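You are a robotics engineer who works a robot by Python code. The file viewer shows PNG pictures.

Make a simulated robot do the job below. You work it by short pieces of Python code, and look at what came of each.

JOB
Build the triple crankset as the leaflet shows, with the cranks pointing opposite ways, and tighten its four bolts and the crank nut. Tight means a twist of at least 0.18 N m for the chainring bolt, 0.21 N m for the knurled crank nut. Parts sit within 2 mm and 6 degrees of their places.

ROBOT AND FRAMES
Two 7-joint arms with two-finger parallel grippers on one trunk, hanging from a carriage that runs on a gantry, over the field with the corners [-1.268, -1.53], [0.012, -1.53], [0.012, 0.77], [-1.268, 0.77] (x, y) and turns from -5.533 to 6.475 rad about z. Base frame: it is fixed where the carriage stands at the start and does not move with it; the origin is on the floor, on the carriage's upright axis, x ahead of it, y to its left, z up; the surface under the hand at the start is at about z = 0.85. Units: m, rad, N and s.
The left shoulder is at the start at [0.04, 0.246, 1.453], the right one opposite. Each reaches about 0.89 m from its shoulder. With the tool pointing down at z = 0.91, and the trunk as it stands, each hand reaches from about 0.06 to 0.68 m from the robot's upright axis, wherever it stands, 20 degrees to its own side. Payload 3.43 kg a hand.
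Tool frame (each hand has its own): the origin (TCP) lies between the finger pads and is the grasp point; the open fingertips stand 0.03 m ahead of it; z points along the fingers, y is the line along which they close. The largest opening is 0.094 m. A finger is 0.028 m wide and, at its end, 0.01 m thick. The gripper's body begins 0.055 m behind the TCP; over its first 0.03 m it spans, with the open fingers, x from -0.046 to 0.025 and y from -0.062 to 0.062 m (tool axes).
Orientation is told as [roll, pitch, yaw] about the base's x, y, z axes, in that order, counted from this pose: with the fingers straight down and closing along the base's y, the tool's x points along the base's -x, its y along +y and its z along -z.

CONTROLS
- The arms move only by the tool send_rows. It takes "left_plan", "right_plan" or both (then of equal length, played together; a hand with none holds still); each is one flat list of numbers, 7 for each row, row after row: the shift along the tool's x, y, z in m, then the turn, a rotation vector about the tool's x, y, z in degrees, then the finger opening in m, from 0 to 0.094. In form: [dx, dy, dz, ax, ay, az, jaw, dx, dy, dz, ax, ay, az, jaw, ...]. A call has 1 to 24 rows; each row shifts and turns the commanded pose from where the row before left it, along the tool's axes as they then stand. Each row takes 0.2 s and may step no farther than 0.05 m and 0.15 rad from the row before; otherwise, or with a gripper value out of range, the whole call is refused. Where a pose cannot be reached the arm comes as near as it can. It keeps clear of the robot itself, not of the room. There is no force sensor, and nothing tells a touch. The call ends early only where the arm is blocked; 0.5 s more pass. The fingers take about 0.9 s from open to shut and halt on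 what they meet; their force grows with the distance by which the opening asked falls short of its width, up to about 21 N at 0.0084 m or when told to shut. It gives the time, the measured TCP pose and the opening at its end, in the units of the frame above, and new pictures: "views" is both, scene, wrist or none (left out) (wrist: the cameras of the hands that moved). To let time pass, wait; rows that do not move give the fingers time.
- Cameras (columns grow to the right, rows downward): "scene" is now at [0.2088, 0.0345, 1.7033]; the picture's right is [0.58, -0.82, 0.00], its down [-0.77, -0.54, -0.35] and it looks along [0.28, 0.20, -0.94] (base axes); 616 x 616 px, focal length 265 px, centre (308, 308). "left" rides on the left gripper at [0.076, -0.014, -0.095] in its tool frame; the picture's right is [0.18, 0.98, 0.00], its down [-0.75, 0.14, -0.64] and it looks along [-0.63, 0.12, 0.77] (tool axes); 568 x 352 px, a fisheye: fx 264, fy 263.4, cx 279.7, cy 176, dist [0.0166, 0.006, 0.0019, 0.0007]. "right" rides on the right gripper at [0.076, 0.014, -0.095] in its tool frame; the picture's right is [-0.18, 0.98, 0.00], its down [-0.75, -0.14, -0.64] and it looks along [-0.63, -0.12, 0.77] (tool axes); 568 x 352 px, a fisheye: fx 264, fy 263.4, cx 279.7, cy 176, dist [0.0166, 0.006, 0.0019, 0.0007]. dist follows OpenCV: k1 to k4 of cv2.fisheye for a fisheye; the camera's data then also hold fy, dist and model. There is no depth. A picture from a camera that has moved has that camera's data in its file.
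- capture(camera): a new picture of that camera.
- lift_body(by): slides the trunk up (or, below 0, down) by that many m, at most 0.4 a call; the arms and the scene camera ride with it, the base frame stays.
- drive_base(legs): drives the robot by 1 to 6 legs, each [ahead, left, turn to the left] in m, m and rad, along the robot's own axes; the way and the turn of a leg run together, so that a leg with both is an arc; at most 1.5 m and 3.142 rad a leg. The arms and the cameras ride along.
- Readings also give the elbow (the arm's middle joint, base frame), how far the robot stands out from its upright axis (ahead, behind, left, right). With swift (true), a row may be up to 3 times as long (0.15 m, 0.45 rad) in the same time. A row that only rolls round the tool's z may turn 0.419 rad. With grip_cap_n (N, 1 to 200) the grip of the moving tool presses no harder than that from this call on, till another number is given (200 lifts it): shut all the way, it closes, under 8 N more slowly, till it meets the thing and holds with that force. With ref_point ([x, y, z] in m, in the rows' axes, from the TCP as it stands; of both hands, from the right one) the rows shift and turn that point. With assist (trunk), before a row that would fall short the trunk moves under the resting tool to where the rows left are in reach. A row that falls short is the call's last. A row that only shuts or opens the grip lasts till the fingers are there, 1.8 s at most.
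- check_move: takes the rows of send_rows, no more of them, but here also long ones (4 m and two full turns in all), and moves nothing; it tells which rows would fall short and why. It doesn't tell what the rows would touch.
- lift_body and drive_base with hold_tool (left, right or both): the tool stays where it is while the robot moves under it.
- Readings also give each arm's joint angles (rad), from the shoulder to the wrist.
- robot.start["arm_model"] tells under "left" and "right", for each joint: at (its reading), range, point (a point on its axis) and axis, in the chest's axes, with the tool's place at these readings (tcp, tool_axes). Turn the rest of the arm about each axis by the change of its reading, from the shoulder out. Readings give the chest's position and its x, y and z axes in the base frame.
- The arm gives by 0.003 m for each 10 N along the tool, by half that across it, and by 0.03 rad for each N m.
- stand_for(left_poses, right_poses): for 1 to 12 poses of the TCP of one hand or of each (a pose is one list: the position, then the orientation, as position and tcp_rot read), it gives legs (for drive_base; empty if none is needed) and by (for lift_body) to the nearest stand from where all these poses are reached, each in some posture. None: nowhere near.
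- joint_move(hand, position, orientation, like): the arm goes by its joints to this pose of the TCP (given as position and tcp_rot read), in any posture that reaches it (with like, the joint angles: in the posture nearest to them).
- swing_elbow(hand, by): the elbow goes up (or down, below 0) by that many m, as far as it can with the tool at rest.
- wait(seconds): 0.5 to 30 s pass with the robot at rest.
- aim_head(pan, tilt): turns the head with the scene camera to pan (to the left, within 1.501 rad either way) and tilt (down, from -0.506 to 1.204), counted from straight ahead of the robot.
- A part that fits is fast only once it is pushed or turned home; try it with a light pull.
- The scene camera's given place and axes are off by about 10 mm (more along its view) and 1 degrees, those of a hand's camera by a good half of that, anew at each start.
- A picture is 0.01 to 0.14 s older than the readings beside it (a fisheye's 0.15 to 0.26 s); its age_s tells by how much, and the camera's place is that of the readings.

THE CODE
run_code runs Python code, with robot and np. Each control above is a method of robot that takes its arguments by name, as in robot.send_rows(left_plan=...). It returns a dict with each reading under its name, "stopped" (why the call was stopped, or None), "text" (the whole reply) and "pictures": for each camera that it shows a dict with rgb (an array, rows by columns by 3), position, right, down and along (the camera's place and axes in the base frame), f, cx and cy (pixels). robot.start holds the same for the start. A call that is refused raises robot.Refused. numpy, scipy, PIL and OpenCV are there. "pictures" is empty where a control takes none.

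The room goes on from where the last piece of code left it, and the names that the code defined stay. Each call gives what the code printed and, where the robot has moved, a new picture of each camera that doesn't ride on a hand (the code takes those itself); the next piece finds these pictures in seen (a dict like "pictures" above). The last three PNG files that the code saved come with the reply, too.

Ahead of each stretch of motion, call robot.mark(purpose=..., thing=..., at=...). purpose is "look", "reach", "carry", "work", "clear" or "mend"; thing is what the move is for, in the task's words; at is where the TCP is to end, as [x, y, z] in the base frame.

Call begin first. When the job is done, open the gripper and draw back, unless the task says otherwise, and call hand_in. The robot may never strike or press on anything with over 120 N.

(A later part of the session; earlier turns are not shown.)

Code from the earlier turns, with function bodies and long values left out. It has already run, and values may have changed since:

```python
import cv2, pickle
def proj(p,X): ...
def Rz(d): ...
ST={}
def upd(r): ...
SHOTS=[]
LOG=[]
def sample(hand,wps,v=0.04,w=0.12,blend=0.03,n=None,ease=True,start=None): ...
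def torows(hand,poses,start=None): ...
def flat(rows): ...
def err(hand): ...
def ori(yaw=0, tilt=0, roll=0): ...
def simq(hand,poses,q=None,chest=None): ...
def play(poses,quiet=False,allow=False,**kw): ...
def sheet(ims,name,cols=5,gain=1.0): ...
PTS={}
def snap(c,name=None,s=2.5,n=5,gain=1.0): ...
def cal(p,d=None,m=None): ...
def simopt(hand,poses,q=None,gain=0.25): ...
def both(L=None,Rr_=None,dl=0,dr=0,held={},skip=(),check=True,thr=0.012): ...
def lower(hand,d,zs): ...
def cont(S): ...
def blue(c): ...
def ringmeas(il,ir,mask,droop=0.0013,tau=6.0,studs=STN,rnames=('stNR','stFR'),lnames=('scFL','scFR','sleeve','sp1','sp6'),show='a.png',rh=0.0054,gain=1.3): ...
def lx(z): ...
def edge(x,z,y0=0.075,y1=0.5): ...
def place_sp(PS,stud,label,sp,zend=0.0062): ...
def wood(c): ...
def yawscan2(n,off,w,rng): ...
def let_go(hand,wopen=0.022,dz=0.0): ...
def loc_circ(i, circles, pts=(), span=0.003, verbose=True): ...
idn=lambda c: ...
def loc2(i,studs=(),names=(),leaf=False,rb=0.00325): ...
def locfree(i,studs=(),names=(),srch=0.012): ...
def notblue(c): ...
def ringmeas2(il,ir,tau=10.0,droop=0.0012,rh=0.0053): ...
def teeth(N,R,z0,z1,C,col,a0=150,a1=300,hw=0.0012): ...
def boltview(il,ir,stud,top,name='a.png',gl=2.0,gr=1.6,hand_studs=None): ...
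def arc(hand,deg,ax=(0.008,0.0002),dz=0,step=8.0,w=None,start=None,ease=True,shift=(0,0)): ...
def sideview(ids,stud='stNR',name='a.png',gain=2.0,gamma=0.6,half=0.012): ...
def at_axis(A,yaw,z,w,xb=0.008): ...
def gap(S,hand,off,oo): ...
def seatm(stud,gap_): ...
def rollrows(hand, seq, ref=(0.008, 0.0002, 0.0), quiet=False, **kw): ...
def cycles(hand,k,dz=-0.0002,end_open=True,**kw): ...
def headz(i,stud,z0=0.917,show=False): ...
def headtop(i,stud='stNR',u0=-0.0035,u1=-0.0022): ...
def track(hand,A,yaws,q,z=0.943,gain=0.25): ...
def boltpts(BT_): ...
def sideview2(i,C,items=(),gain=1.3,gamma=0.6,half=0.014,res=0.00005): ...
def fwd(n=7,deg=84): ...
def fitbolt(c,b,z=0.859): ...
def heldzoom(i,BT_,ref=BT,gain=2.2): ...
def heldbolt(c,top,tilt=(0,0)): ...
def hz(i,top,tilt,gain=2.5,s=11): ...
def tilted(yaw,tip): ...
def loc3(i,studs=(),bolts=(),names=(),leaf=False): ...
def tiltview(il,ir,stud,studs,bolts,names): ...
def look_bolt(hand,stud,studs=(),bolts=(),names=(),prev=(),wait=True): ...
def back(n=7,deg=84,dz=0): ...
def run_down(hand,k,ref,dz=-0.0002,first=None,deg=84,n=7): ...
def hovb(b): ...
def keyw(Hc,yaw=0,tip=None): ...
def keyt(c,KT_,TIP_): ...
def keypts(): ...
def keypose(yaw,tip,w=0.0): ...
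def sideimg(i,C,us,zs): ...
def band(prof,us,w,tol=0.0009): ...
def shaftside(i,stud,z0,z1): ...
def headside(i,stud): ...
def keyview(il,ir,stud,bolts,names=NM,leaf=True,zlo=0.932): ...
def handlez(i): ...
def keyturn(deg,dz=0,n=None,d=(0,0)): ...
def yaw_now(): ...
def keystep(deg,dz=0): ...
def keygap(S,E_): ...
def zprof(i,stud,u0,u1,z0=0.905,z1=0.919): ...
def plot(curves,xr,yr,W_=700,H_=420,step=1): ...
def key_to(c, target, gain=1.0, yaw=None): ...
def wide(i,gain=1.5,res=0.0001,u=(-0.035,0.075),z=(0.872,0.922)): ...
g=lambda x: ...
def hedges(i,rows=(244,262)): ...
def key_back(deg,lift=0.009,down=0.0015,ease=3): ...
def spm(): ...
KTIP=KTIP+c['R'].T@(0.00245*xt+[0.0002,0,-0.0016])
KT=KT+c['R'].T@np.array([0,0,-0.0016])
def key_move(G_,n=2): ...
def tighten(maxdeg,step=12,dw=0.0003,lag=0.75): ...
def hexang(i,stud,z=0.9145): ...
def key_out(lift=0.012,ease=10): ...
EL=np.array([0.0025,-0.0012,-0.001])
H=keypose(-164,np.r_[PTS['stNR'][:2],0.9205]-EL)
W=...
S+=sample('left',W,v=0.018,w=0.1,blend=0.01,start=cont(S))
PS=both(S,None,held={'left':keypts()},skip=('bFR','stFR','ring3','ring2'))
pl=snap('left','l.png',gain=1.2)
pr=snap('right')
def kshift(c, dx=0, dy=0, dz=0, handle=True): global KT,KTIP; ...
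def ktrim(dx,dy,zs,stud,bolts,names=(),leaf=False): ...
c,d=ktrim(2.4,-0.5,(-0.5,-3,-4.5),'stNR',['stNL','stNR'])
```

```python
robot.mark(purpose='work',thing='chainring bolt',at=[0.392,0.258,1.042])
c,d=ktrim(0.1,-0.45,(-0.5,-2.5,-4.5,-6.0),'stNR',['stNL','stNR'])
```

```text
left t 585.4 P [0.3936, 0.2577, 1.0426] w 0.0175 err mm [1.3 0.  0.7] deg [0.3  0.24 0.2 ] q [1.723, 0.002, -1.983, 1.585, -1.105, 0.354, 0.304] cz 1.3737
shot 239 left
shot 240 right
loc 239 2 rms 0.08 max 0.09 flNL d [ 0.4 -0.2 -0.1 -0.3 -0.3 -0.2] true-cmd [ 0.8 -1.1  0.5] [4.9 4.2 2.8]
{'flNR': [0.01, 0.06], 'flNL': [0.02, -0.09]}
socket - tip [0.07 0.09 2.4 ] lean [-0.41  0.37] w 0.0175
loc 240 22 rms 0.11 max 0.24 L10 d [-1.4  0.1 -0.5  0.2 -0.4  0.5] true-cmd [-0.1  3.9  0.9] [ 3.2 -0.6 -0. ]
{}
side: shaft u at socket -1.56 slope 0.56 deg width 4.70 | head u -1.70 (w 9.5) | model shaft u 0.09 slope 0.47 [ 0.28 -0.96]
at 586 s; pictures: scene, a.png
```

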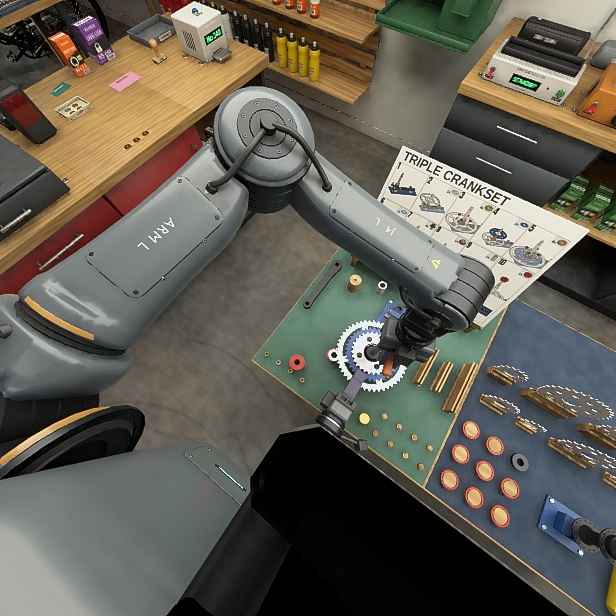

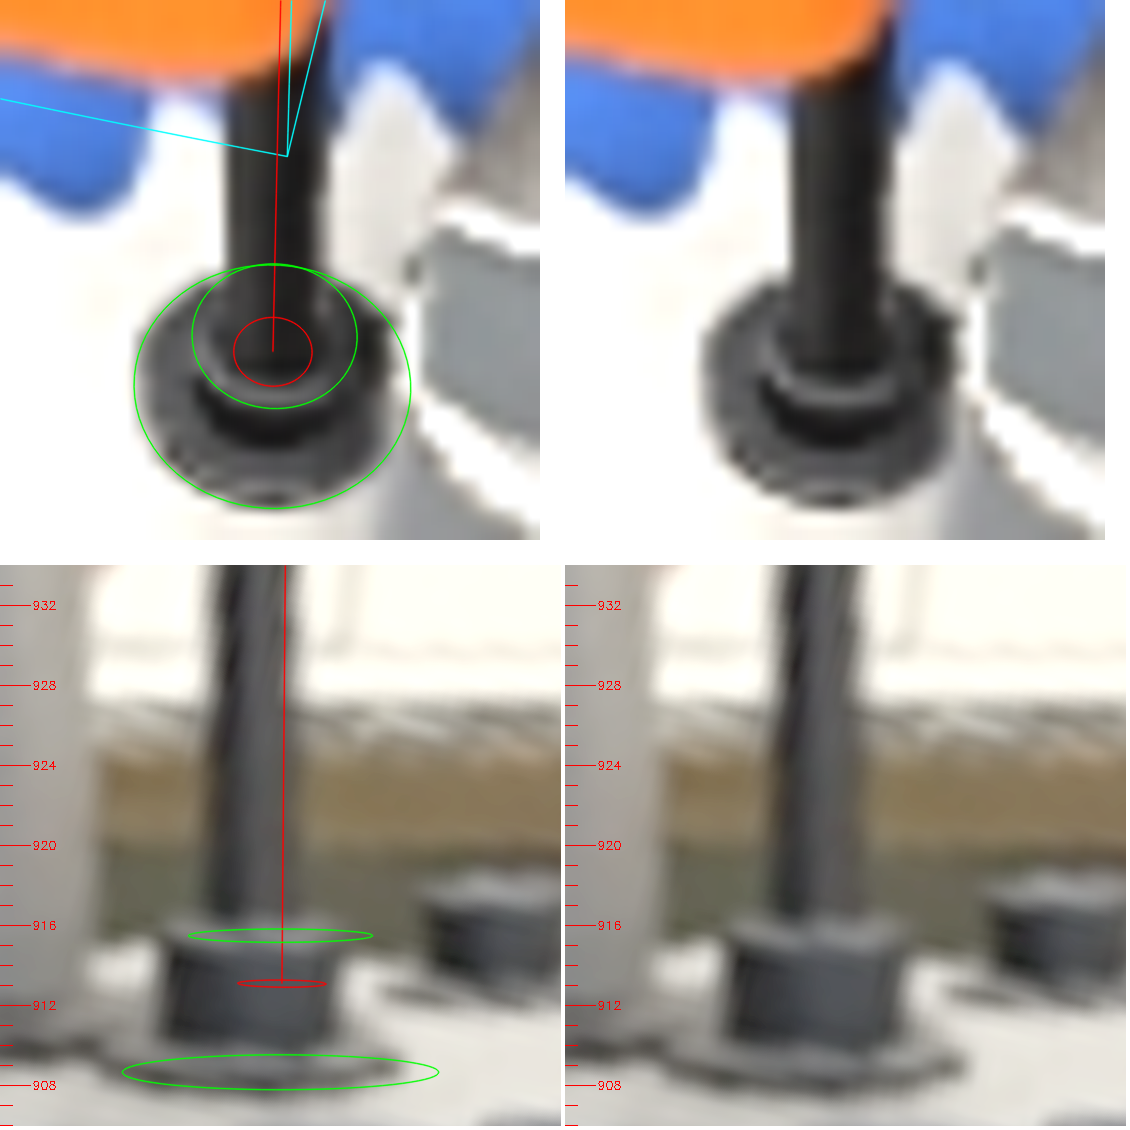

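```python
def keystep(deg,dz=0):
    play({'left':keyturn(deg,dz,n=int(np.ceil(abs(deg)/8.5)))},quiet=True); e,a_=err('left'); y=yaw_now(); y=y-360 if y>20 else y
    print('yaw %.0f t %.1f w %.1f err'%(y,ST['time'],ST['left_width']*1000),np.round(e,1),np.round(a_,2),'J2,5,7',[ST['left_joint angles'][k] for k in (1,4,6)]); return ST['left_width'],a_[2],e
print(keygap(keyturn(126),np.array([0.001,-0.001,0.0])))
W0=0.0175
for k,s in enumerate((42,34,25,25)):
    w_,ye,e=keystep(s,-0.0008 if k==0 else 0)
    if w_>W0+0.0005 or ye>0.7 or np.linalg.norm(e[:2])>0.005*1000 or ST['left_joint angles'][1]<-0.3: break
```

```text
[np.float64(10.7), np.float64(11.9), np.float64(10.0), np.float64(9.0), np.float64(9.1), np.float64(10.3), np.float64(11.2), np.float64(11.8), np.float64(12.0), np.float64(11.8), np.float64(11.4), np.float64(9.8), np.float64(8.2), np.float64(7.8), np.float64(8.7), np.float64(6.8), np.float64(2.4)]
yaw -206 t 587.3 w 17.5 err [0.1 0.1 0.5] [ 0.18  0.08 -0.22] J2,5,7 [-0.169, -1.049, -0.349]
yaw -240 t 588.6 w 17.5 err [-0.5 -0.5  1. ] [ 0.32 -0.03  0.02] J2,5,7 [-0.244, -1.129, -0.909]
yaw -265 t 589.5 w 17.5 err [ 2.4 -0.5  1.5] [ 0.01  0.27 -0.15] J2,5,7 [-0.258, -1.147, -1.297]
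yaw -290 t 590.5 w 17.5 err [0.6 0.4 0.9] [-0.44  0.21 -0.23] J2,5,7 [-0.248, -1.129, -1.662]
at 590 s; pictures: scene
```

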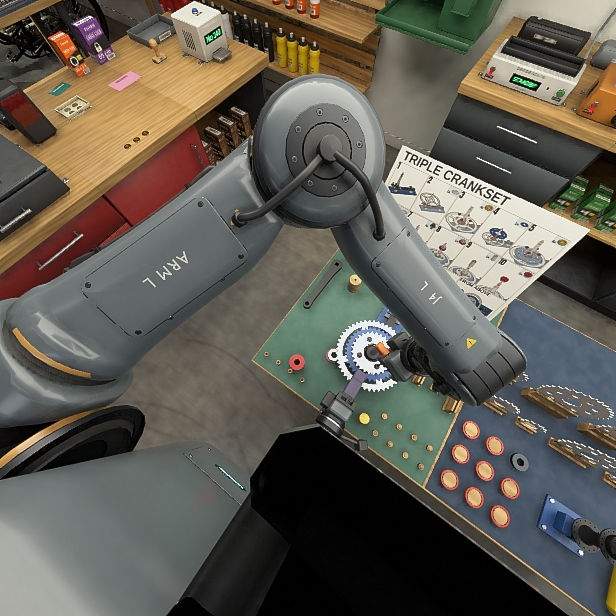

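```python
def key_back(deg,ease=6,lift=0.009,down=0.002,d=(0,0)):
    S=keyturn(-ease,n=1 if ease<8.5 else 2); P,R,w=S[-1]; S+=[(P+[0,0,z],R,0.0) for z in (0.004,lift)]; P1=S[-1][0]; A=P1+R@KTIP; deg-=ease; n=int(np.ceil(deg/8.4))
    for t in np.arange(1,n+1)/n: S.append((A+Rz(deg*t)@(P1-A)+[d[0]*t,d[1]*t,-down*t**2],Rz(deg*t)@R,0.0))
    return S
def hfar(i):
    r=SHOTS[i]['rgb'][::-1,::-1].astype(float); f=(r[...,0]-r[...,2])/(r[...,0]+r[...,2]+10); o=[]
    for cols,rows,sg in ((slice(281,285),(143,160),1),(slice(256,270),(270,286),-1)):
        p=f[rows[0]:rows[1],cols].mean(1); g_=np.clip(np.gradient(p)*sg,0,None); j=g_.argmax(); a=slice(max(j-2,0),j+3); o.append(round(float((g_[a]*np.arange(*rows)[a]).sum()/g_[a].sum()),2))
    return o
def kret(deg,stud,bolts,names=(),leaf=False,**kw):
    play({'left':key_back(deg,**kw)}); upd(robot.wait(seconds=0.5)); pl=snap('left'); pr=snap('right'); print('handle ends',hfar(pl['id']))
    return keyview(pl['id'],pr['id'],stud,bolts,names,leaf)
print([hfar(i) for i in (205,213,223,235,237)])
c,d=kret(126,'stNR',['stNL','stNR'])
```

```text
[[149.77, 277.04], [150.48, 278.53], [153.23, 279.24], [153.09, 278.95], [153.1, 279.0]]
left t 594.4 P [0.392, 0.2578, 1.0478] w 0.0175 err mm [-0.3  0.1 -0.3] deg [0.47 0.05 0.24] q [1.63, 0.035, -1.854, 1.562, -1.251, 0.269, 0.244] cz 1.3774
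shot 241 left
shot 242 right
handle ends [152.96, 279.03]
loc 241 2 rms 0.17 max 0.18 flNL d [ 1.1 -0.5 -0.1 -0.5 -0.8 -0.3] true-cmd [ 1.  -0.8 -0.6] [ 6.7 -0.4  1.8]
{'flNR': [0.13, 0.1], 'flNL': [-0.03, -0.17]}
socket - tip [-0.69 -0.52 -2.72] lean [-0.14  0.48] w 0.0175
loc 242 22 rms 0.12 max 0.28 L10 d [-1.3  0.4 -0.6 -0.6 -0.5  1.1] true-cmd [-0.1  4.   0.9] [ 3.3 -0.6 -0.4]
{}
side: shaft u at socket -1.61 slope 0.19 deg width 4.32 | head u -1.68 (w 9.4) | model shaft u -0.32 slope 0.50 [ 0.28 -0.96]
at 595 s; pictures: scene, a.png
```

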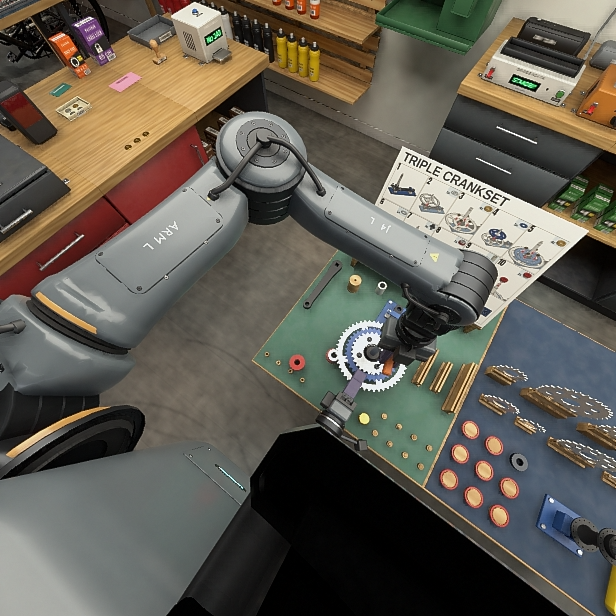

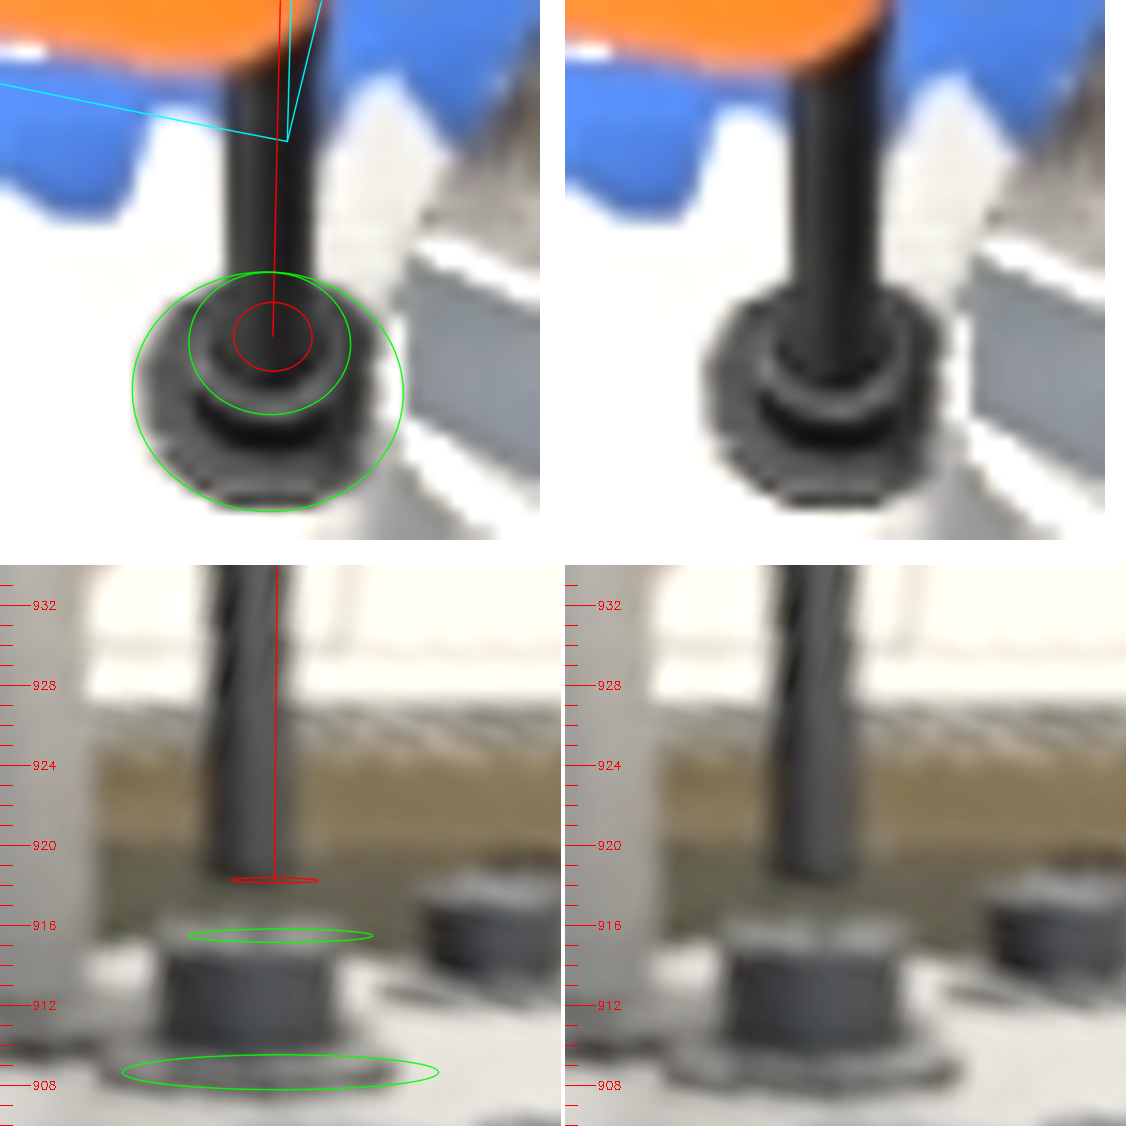

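```python
def kstroke(dx,dy,depth,stud,bolts,steps,names=(),leaf=False,lag=0.55,top=0.9153):
    play({'left':lower('left',(dx/1000,dy/1000),[-0.0005,-0.4*depth/1000,-0.75*depth/1000,-depth/1000])},quiet=True)
    upd(robot.wait(seconds=0.5)); pl=snap('left'); c,d=keyview(pl['id'],None,stud,bolts,names,leaf)
    if np.linalg.norm(d[:2])>0.0011: print('off centre, no turn'); return
    for k,s in enumerate(steps):
        w_,ye,e=keystep(s,-0.0008 if k==0 else 0)
        if w_>W0+0.0006 or ye>lag or np.linalg.norm(e[:2])>5: break
kstroke(-0.4,-0.15,6.6,'stNR',['stNL','stNR'],(42,42,41),lag=0.65)
```

```text
shot 243 left
loc 243 2 rms 0.12 max 0.14 flNR d [-0.  -0.8  0.1 -0.7  0.  -0.3] true-cmd [ 1.2 -0.5  0.6] [5.4 0.2 1.9]
{'flNR': [0.02, 0.14], 'flNL': [0.05, -0.09]}
socket - tip [-0.44 -0.47  2.66] lean [-0.17  0.4 ] w 0.0175
yaw -206 t 597.8 w 17.5 err [ 1.7 -0.3  0.7] [0.43 0.34 0.1 ] J2,5,7 [-0.126, -1.227, -0.44]
yaw -248 t 599.1 w 17.5 err [ 0.  -1.   1.1] [ 0.42 -0.03 -0.06] J2,5,7 [-0.255, -1.136, -1.031]
yaw -289 t 600.5 w 17.5 err [ 0.4 -0.3  0.9] [-0.03 -0.18 -0.19] J2,5,7 [-0.251, -1.154, -1.648]
at 601 s; pictures: scene, a.png
```

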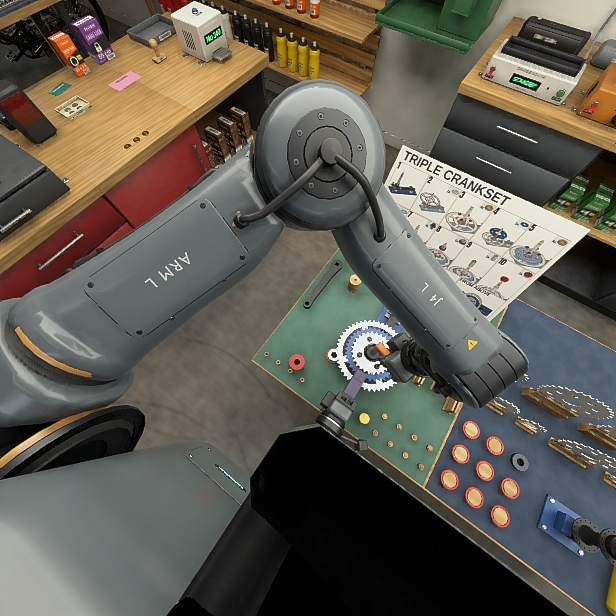

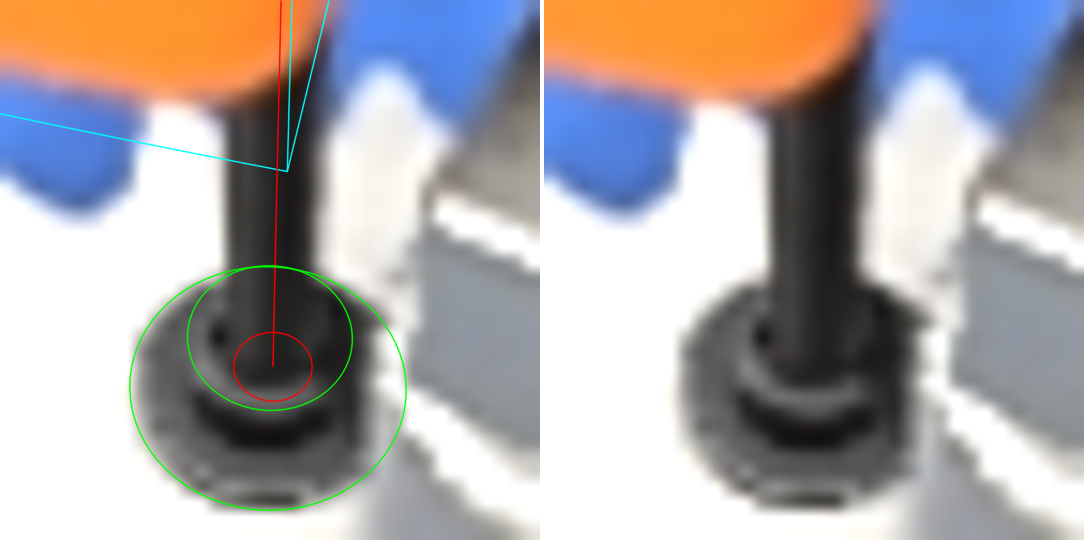

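```python
c,d=kret(125,'stNR',['stNL','stNR'])
```

```text
left t 604.6 P [0.3926, 0.2572, 1.0484] w 0.0175 err mm [ 0.7 -0.3  0.7] deg [0.29 0.06 0.1 ] q [1.672, 0.028, -1.888, 1.58, -1.21, 0.304, 0.269] cz 1.3712
shot 244 left
shot 245 right
handle ends [152.54, 279.14]
loc 244 2 rms 0.27 max 0.29 flNL d [ 0.7 -0.5  0.1 -0.6 -0.5 -0.5] true-cmd [ 0.9 -1.2 -0.2] [6.1 1.  2.6]
{'flNR': [0.1, 0.23], 'flNL': [-0.02, -0.29]}
socket - tip [-0.09  0.11 -2.69] lean [-0.22  0.44] w 0.0175
loc 245 22 rms 0.11 max 0.24 L10 d [-1.3  0.3 -0.6 -0.2 -0.1  0.8] true-cmd [-0.2  3.9  0.8] [ 3.3 -0.7 -0.2]
{}
side: shaft u at socket -0.91 slope 0.05 deg width 4.35 | head u -1.58 (w 9.5) | model shaft u 0.11 slope 0.49 [ 0.28 -0.96]
at 605 s; pictures: scene, a.png
```

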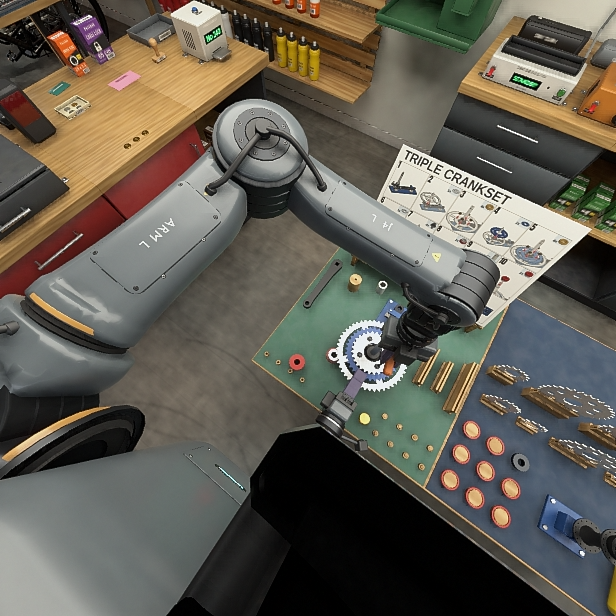

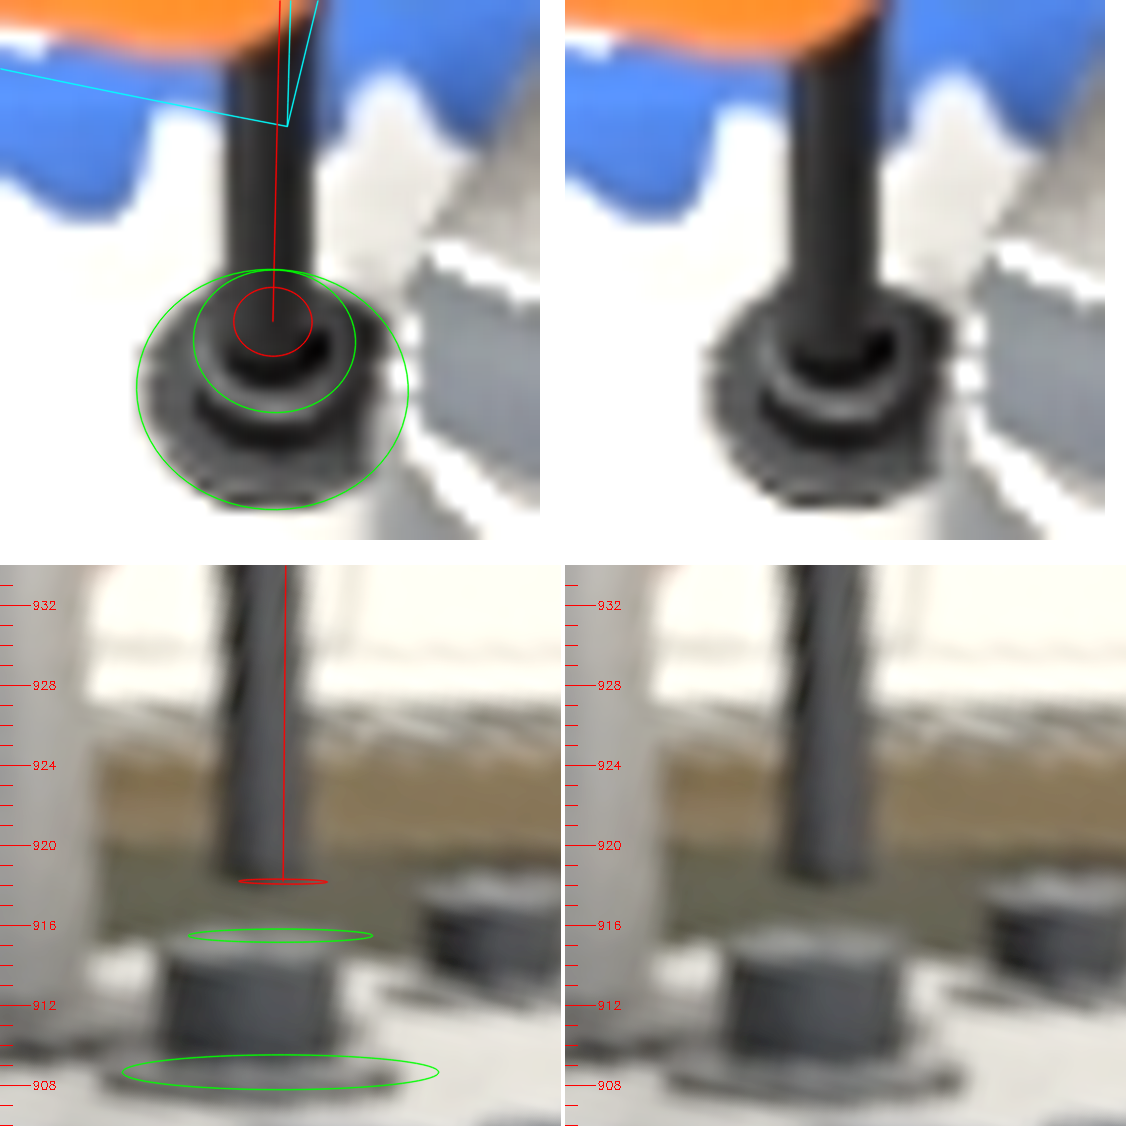

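```python
import inspect
robot.mark(purpose='work',thing='chainring bolt',at=[0.3919,0.2578,1.041])
kstroke(0.0,0.3,7.0,'stNR',['stNL','stNR'],(42,42,21,20),lag=0.65)
```

```text
shot 246 left
loc 246 2 rms 0.21 max 0.22 flNL d [ 0.4 -1.  -0.  -0.9 -0.3 -0.5] true-cmd [ 1.1 -0.7  1. ] [5.3 1.8 1.5]
{'flNR': [0.01, 0.2], 'flNL': [0.1, -0.19]}
socket - tip [-0.12 -0.53  3.13] lean [-0.27  0.4 ] w 0.0175
yaw -206 t 608.1 w 17.5 err [ 2.2 -0.7  2.5] [0.28 0.41 0.02] J2,5,7 [-0.138, -1.178, -0.419]
yaw -248 t 609.4 w 17.5 err [1.  0.6 2.4] [-0.13  0.11 -0.1 ] J2,5,7 [-0.239, -1.136, -1.038]
yaw -269 t 610.6 w 17.5 err [ 0.8 -0.5  1.4] [ 0.15 -0.01 -0.05] J2,5,7 [-0.264, -1.141, -1.347]
yaw -289 t 611.5 w 17.5 err [ 1.5 -0.4  1.3] [-0.14  0.21  0.11] J2,5,7 [-0.257, -1.134, -1.646]
at 612 s; pictures: scene, a.png
```

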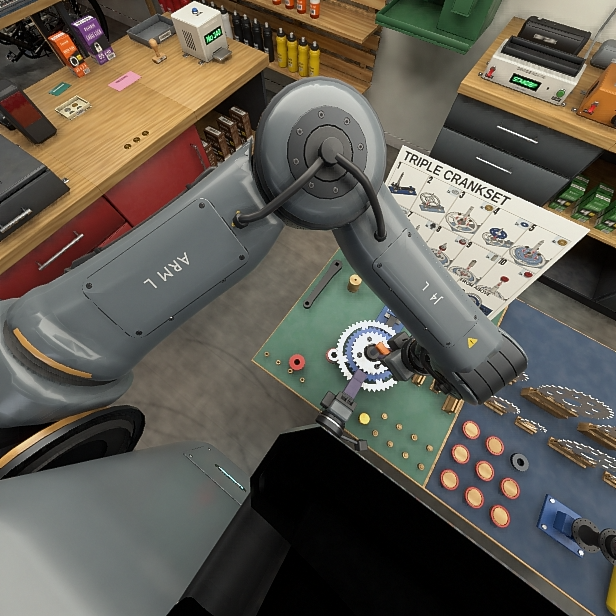

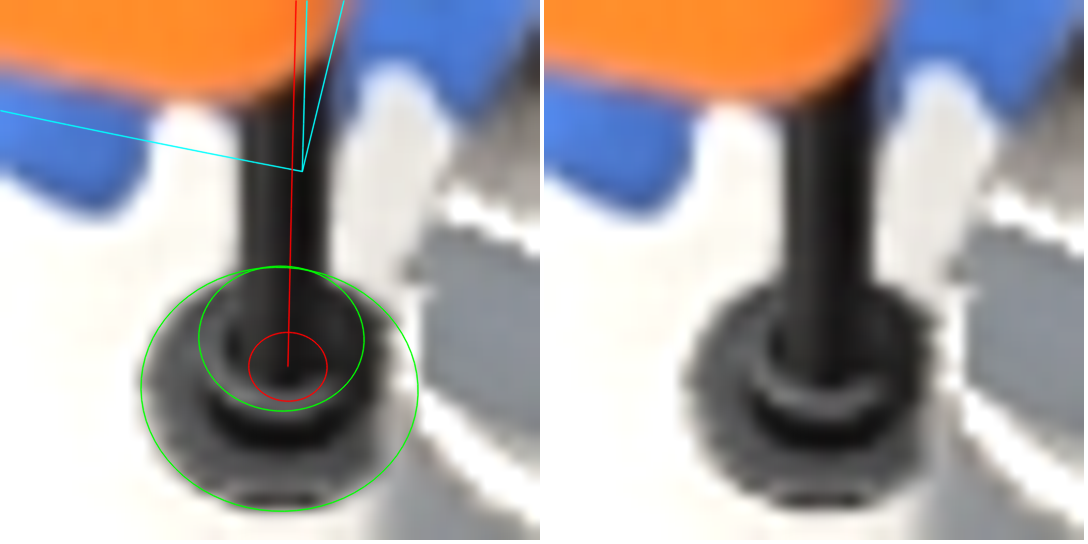

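```python
c,d=kret(125,'stNR',['stNL','stNR'],ease=8)
```

```text
left t 615.3 P [0.3928, 0.2588, 1.0466] w 0.0175 err mm [ 0.9  1.  -0.3] deg [0.22 0.1  0.28] q [1.653, 0.038, -1.866, 1.58, -1.234, 0.286, 0.258] cz 1.3704
shot 247 left
shot 248 right
handle ends [152.52, 279.07]
loc 247 2 rms 0.22 max 0.28 flNL d [ 0.9 -0.1 -0.3 -0.3 -0.7 -0.5] true-cmd [ 0.9 -0.1 -0.3] [4.6 1.7 1.4]
{'flNR': [-0.02, 0.12], 'flNL': [0.08, -0.27]}
socket - tip [ 0.04 -1.02 -1.83] lean [-0.26  0.35] w 0.0175
loc 248 22 rms 0.12 max 0.26 L10 d [-1.3  0.2 -0.6 -0.2 -0.4  0.5] true-cmd [-0.1  3.8  0.9] [ 3.2 -0.6 -0. ]
{}
side: shaft u at socket -1.79 slope -0.28 deg width 4.32 | head u -1.55 (w 9.6) | model shaft u -1.00 slope 0.41 [ 0.28 -0.96]
at 616 s; pictures: scene, a.png
```

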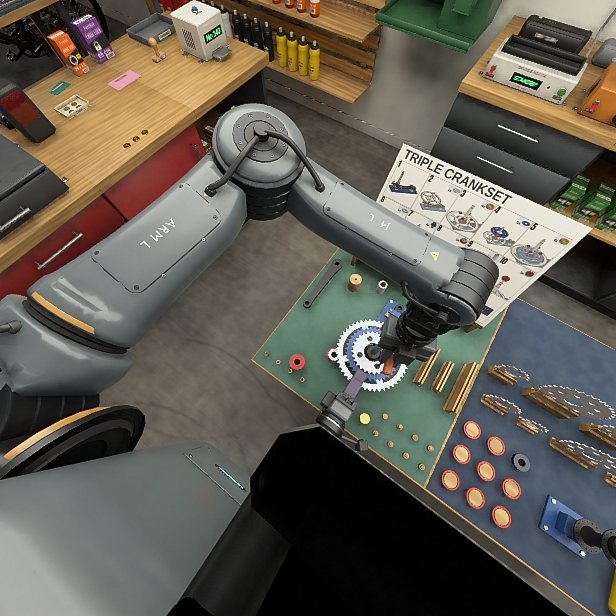

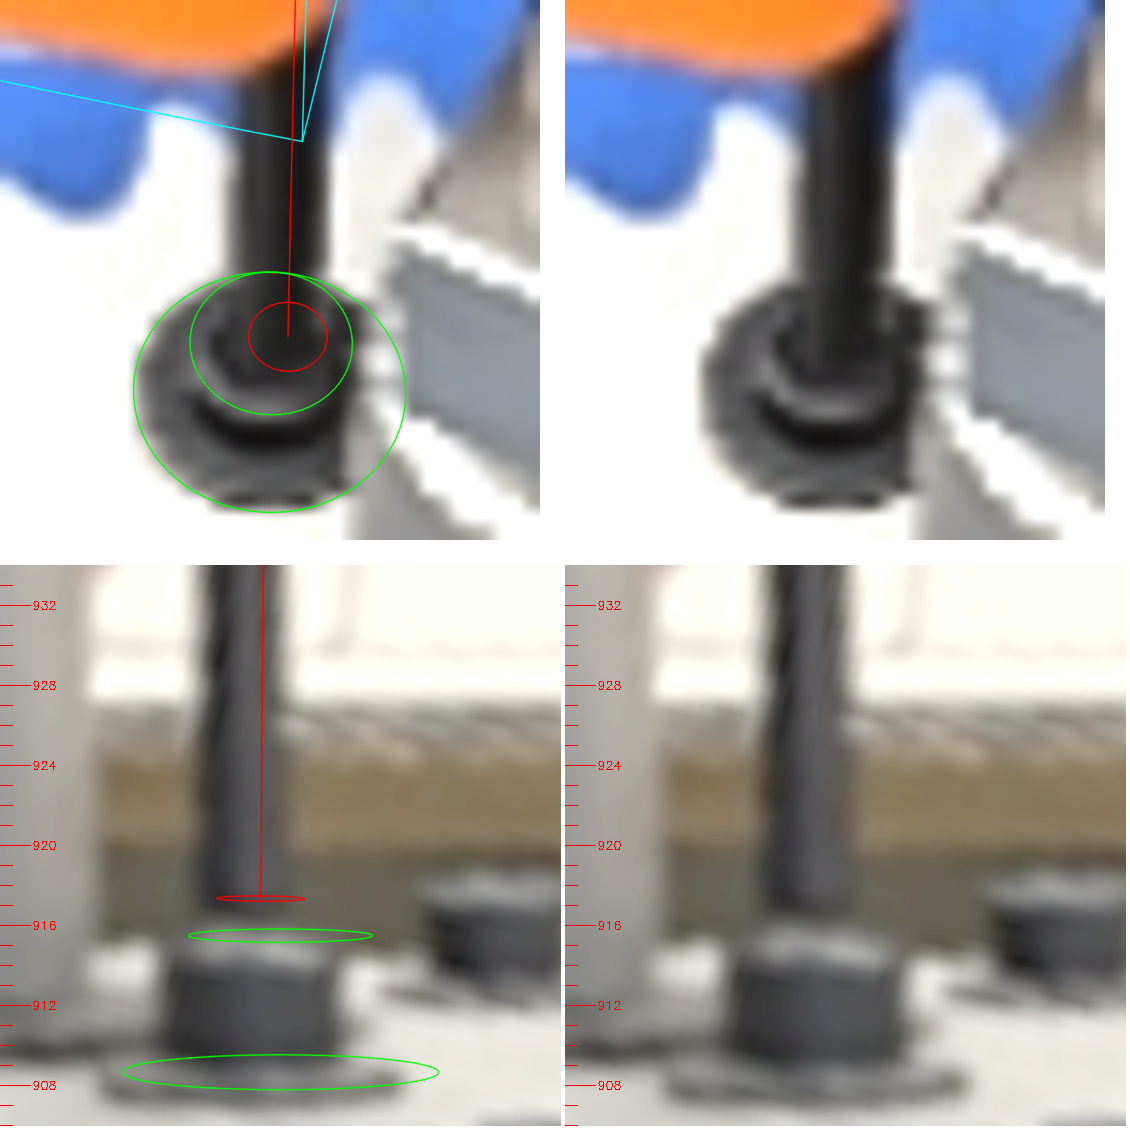

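```python
kstroke(0.0,-0.4,6.4,'stNR',['stNL','stNR'],(25,17,17,14,13,13,13,13),lag=0.6)
```

```text
shot 249 left
loc 249 2 rms 0.22 max 0.23 flNR d [ 0.  -0.2 -0.  -0.4 -0.  -0.5] true-cmd [ 1.2 -0.3  1.4] [ 4.5  1.7 -0.1]
{'flNR': [-0.09, 0.21], 'flNL': [0.1, -0.19]}
socket - tip [-0.29 -0.47  2.86] lean [-0.26  0.35] w 0.0175
yaw -189 t 618.3 w 17.5 err [0.6 0.  0.8] [0.29 0.34 0.12] J2,5,7 [-0.063, -1.236, -0.168]
yaw -206 t 619.2 w 17.5 err [-0.2  0.7  1.5] [0.35 0.06 0.03] J2,5,7 [-0.131, -1.211, -0.429]
yaw -223 t 619.9 w 17.5 err [0.5 0.8 1.5] [0.35 0.27 0.47] J2,5,7 [-0.187, -1.196, -0.684]
yaw -237 t 620.8 w 17.5 err [0.7 1.2 1.4] [0.11 0.32 0.03] J2,5,7 [-0.223, -1.168, -0.892]
yaw -250 t 621.6 w 17.5 err [1.6 0.3 1.6] [0.3  0.45 0.28] J2,5,7 [-0.25, -1.155, -1.075]
yaw -263 t 622.3 w 17.5 err [1.2 0.  1.8] [0.28 0.3  0.15] J2,5,7 [-0.255, -1.178, -1.279]
yaw -276 t 623.1 w 17.5 err [1.2 0.1 1.8] [0.18 0.3  0.09] J2,5,7 [-0.269, -1.138, -1.452]
yaw -289 t 623.8 w 17.5 err [ 0.1 -0.4  1.6] [0.28 0.01 0.27] J2,5,7 [-0.258, -1.152, -1.644]
at 624 s; pictures: scene, a.png
```

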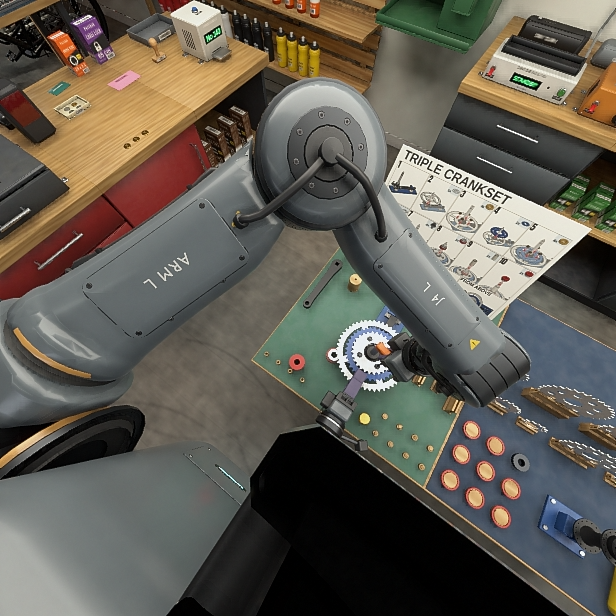

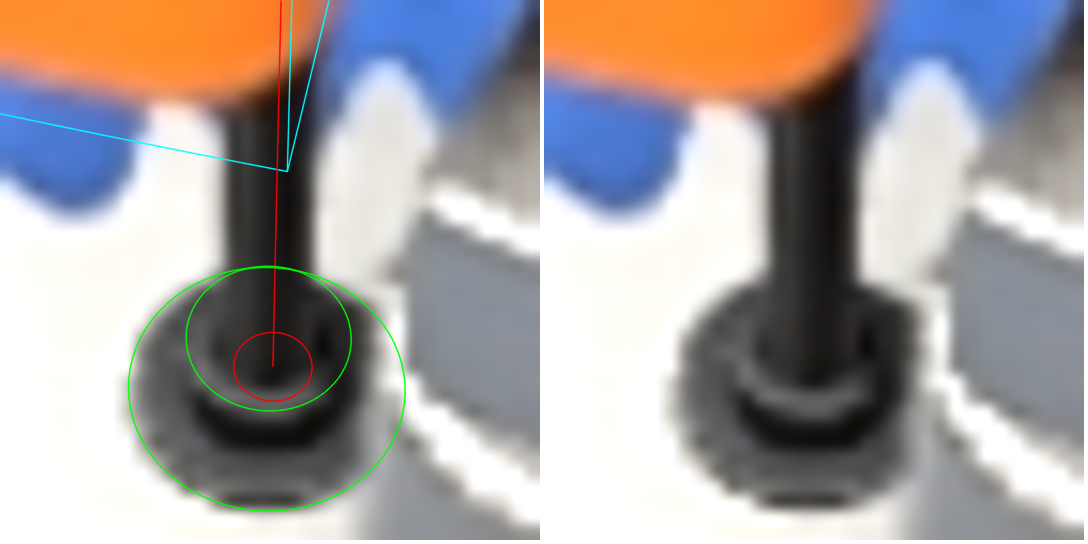

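```python
pl=snap('left'); pr=snap('right')
ims=[]
for i in (245,248,pr['id']):
    c2=loc3(i,[],[],[],True); C=np.r_[PTS['stNR'][:2],0.912]
    ims.append(sideview2(i,C)); print(i,headside(i,'stNR'))
sheet(ims,'a.png',3)
print(hfar(pl['id']))
```

```text
shot 250 left
shot 251 right
loc 245 22 rms 0.11 max 0.27 L10 d [-1.3  0.3 -0.6 -0.2 -0.2  0.7] true-cmd [-0.1  3.9  0.8] [ 3.3 -0.8 -0.3]
{}
245 (np.float64(5.0518518518518505), np.float64(-0.0017000000000000435), np.float64(0.009499999999999943))
loc 248 22 rms 0.12 max 0.26 L10 d [-1.3  0.2 -0.6 -0.2 -0.4  0.5] true-cmd [-0.1  3.8  0.9] [ 3.2 -0.6 -0. ]
{}
248 (np.float64(5.240740740740743), np.float64(-0.0015500000000000444), np.float64(0.009599999999999942))
loc 251 22 rms 0.11 max 0.21 L10 d [-1.1 -0.1 -1.   0.2  0.3 -0.8] true-cmd [-0.4  3.2  1.2] [2.9 0.2 1.5]
{}
251 (np.float64(5.022222222222213), np.float64(-0.001300000000000046), np.float64(0.009499999999999943))
[150.79, 278.73]
at 624 s; pictures: a.png
```

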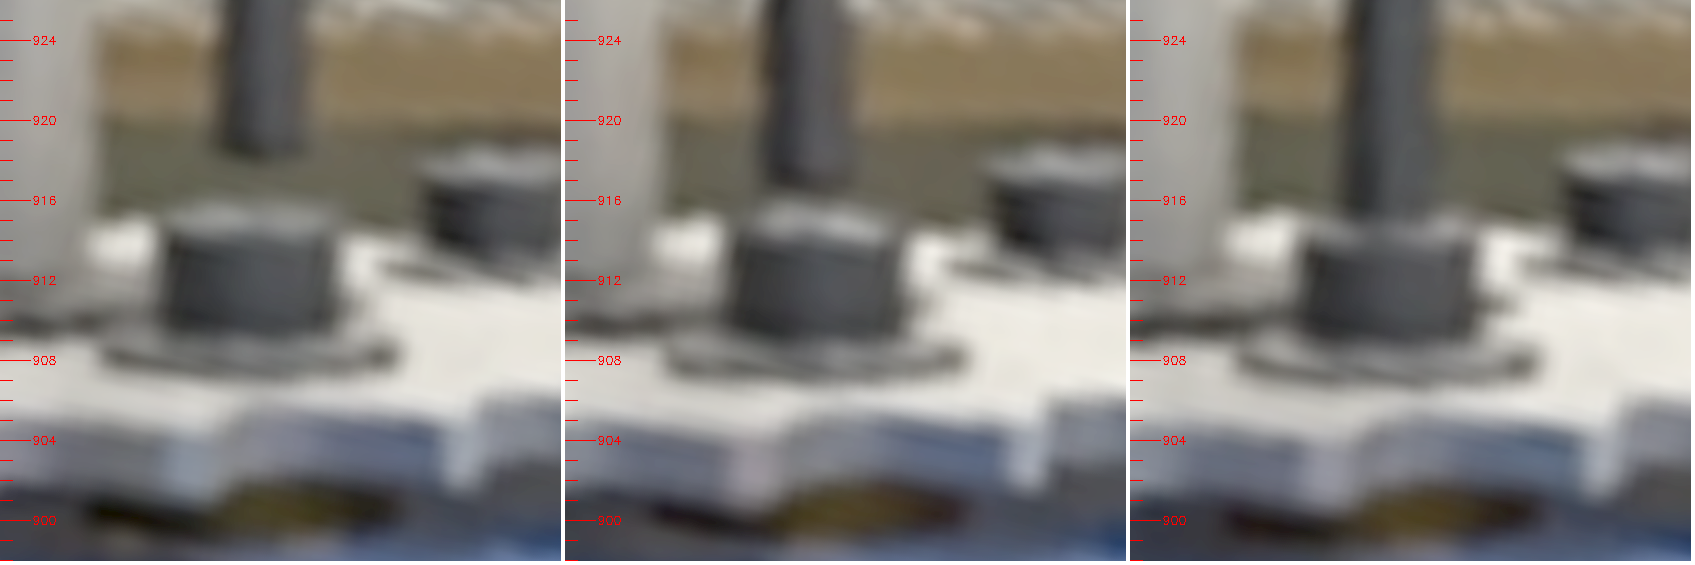

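```python
c,d=kret(127,'stNR',['stNL','stNR'],ease=10)
```

```text
left t 627.9 P [0.3935, 0.2576, 1.0457] w 0.0175 err mm [ 1.6  0.1 -1. ] deg [ 0.2   0.16 -0.17] q [1.662, 0.035, -1.892, 1.578, -1.201, 0.295, 0.291] cz 1.3743
shot 252 left
shot 253 right
handle ends [152.47, 279.03]
loc 252 2 rms 0.28 max 0.30 flNL d [ 0.6 -0.4  0.1 -0.5 -0.5 -0.5] true-cmd [ 1.5 -0.4 -0.8] [ 2.9  2.5 -1. ]
{'flNR': [0.1, 0.25], 'flNL': [-0.03, -0.29]}
socket - tip [-0.44 -0.13 -1.12] lean [-0.31  0.25] w 0.0175
loc 253 22 rms 0.10 max 0.17 L38 d [-1.1  0.2 -1.2 -1.   0.6  0.1] true-cmd [-0.3  3.5  1.1] [ 3.5 -0.1  0.8]
{}
side: shaft u at socket -0.91 slope 0.01 deg width 4.35 | head u -1.30 (w 9.6) | model shaft u -0.00 slope 0.33 [ 0.29 -0.96]
at 628 s; pictures: scene, a.png
```

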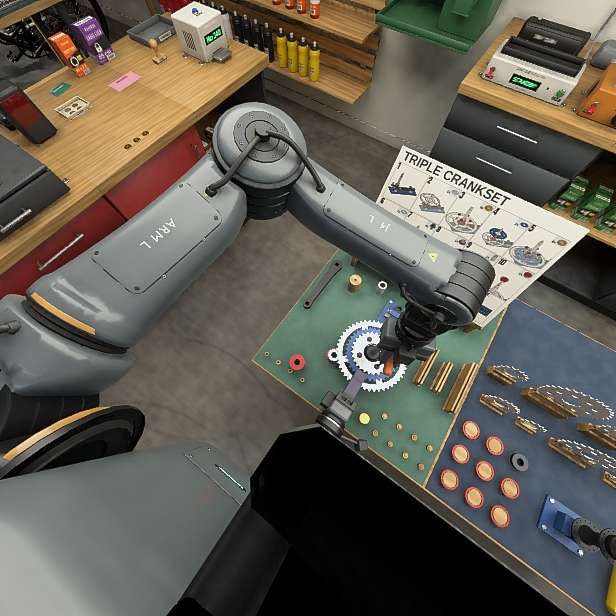

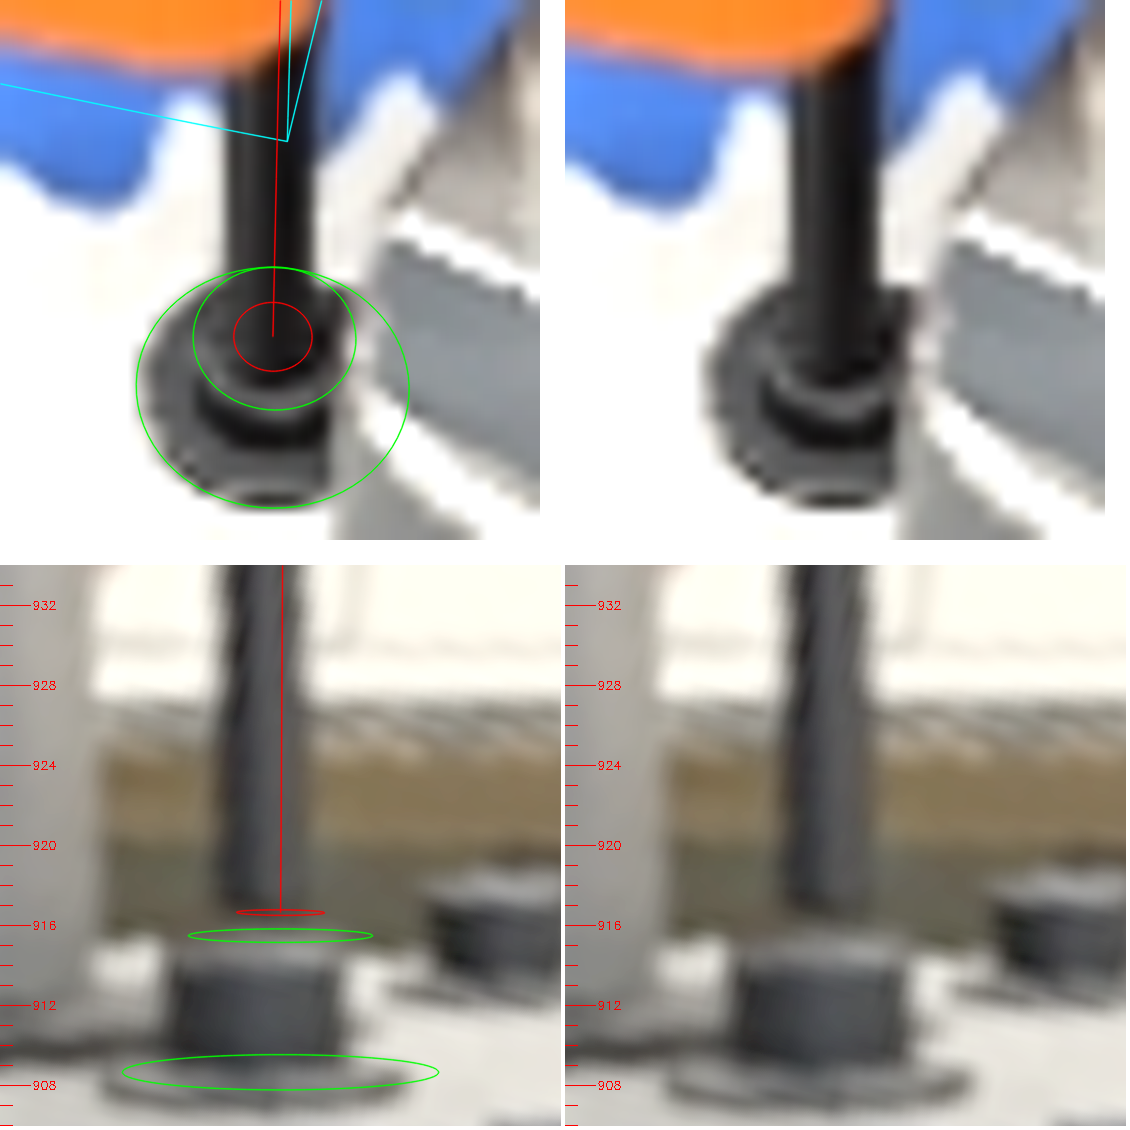

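```python
kstroke(-0.3,0.2,6.2,'stNR',['stNL','stNR'],(25,14,14,13,13,13,13,13),lag=0.58)
pl=snap('left'); print(hfar(pl['id']))
```

```text
shot 254 left
loc 254 2 rms 0.33 max 0.45 flNL d [ 1.2 -0.3 -0.3 -0.4 -0.9 -0.6] true-cmd [ 1.5 -0.9  0.4] [ 4.5  4.7 -1. ]
{'flNR': [0.04, 0.15], 'flNL': [0.06, -0.44]}
socket - tip [ 0.12 -0.1   3.86] lean [-0.44  0.35] w 0.0175
yaw -187 t 630.8 w 17.5 err [ 0.8 -0.3  1.4] [0.04 0.2  0.46] J2,5,7 [-0.058, -1.196, -0.113]
yaw -201 t 631.5 w 17.5 err [ 1.5 -0.2 -0.5] [0.16 0.22 0.47] J2,5,7 [-0.117, -1.171, -0.33]
yaw -215 t 632.3 w 17.5 err [0.8 0.8 0.9] [-0.05  0.    0.4 ] J2,5,7 [-0.162, -1.155, -0.534]
yaw -228 t 633.0 w 17.5 err [1.  1.1 0.9] [-0.01 -0.11  0.31] J2,5,7 [-0.202, -1.134, -0.728]
yaw -241 t 633.7 w 17.6 err [1.  0.5 0.6] [-0.02  0.1   0.51] J2,5,7 [-0.227, -1.152, -0.93]
yaw -254 t 634.4 w 17.6 err [ 1.  -0.7  0.7] [0.28 0.18 0.73] J2,5,7 [-0.253, -1.152, -1.121]
shot 255 left
[152.37, 278.86]
at 634 s; pictures: scene, a.png
```

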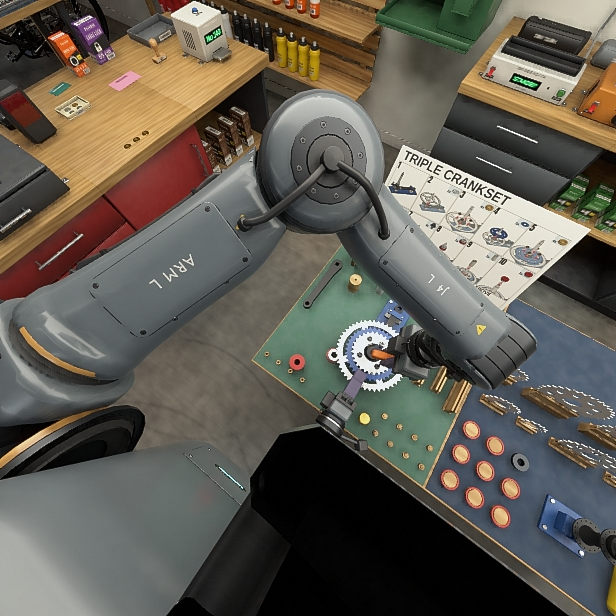

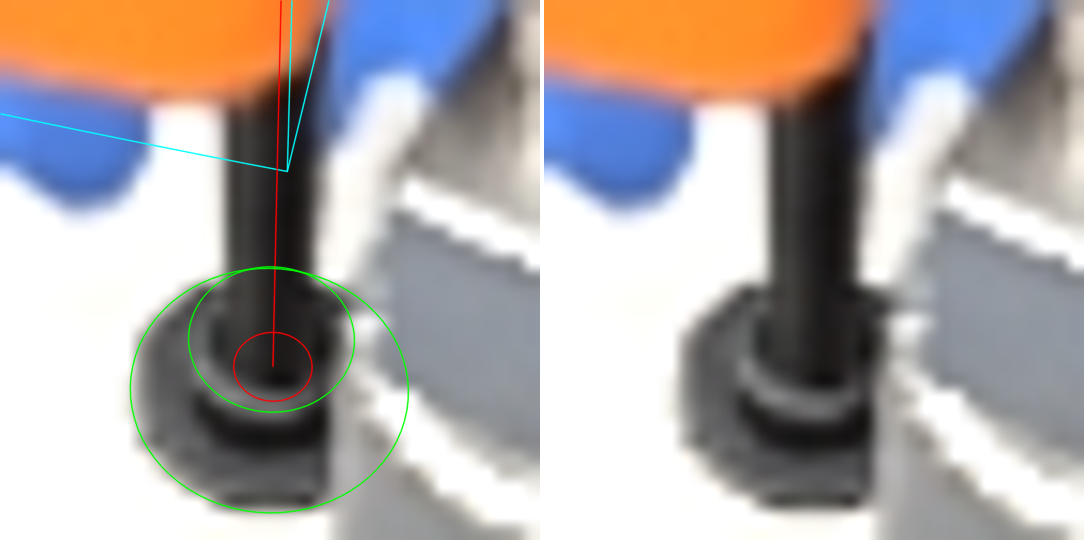

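```python
EL=np.array([0.0018,-0.0008,-0.0008])
def transit(stud,yaw,zmid=0.931,zend=0.9195,n=6,via=None):
    S=key_out(0.014); P,R,w=S[-1]; t0=P+R@KTIP; y0=yaw_now(); y0=(y0-360 if y0>20 else y0)+10
    t1=np.r_[PTS[stud][:2],zend]-EL; W=[]
    for t in np.arange(1,n+1)/n:
        s=np.clip(t/0.85,0,1); tip=t0+(t1-t0)*s
        if via is not None: tip[:2]+=np.array(via)*np.sin(np.pi*s)
        tip[2]=zmid if t<0.99 else t1[2]
        W.append(keypose(y0+(yaw-y0)*min(1,t/0.92),tip))
    S+=sample('left',W,v=0.018,w=0.125,blend=0.01,start=cont(S))
    return S
S=transit('stNL',-84)
print(keygap(S,EL))
PS=both(S,None,held={'left':keypts()},skip=('stNR','bNR','ring3:held'))
print(np.round(simq('left',S)[-1],2))
```

```text
[np.float64(9.0), np.float64(9.6), np.float64(11.3), np.float64(12.1), np.float64(13.5), np.float64(13.7), np.float64(13.1), np.float64(11.7), np.float64(9.9), np.float64(9.2), np.float64(9.6), np.float64(11.5), np.float64(12.2), np.float64(12.2), np.float64(12.2), np.float64(12.2), np.float64(12.2), np.float64(11.9), np.float64(9.7), np.float64(8.4), np.float64(8.7), np.float64(10.7), np.float64(12.8), np.float64(14.2), np.float64(15.1), np.float64(15.4), np.float64(12.0), np.float64(8.9), np.float64(8.7)]
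left 29 rows; near: {'ring2': (0.0104, 'held', 2), 'hand': (0.0375, 'held', 20), 'bNL': (0.0043, 'held', 29)}
every row is in reach
[ 1.51  0.37 -1.7   1.95 -1.24 -0.12  1.65]
at 634 s; pictures: scene
```

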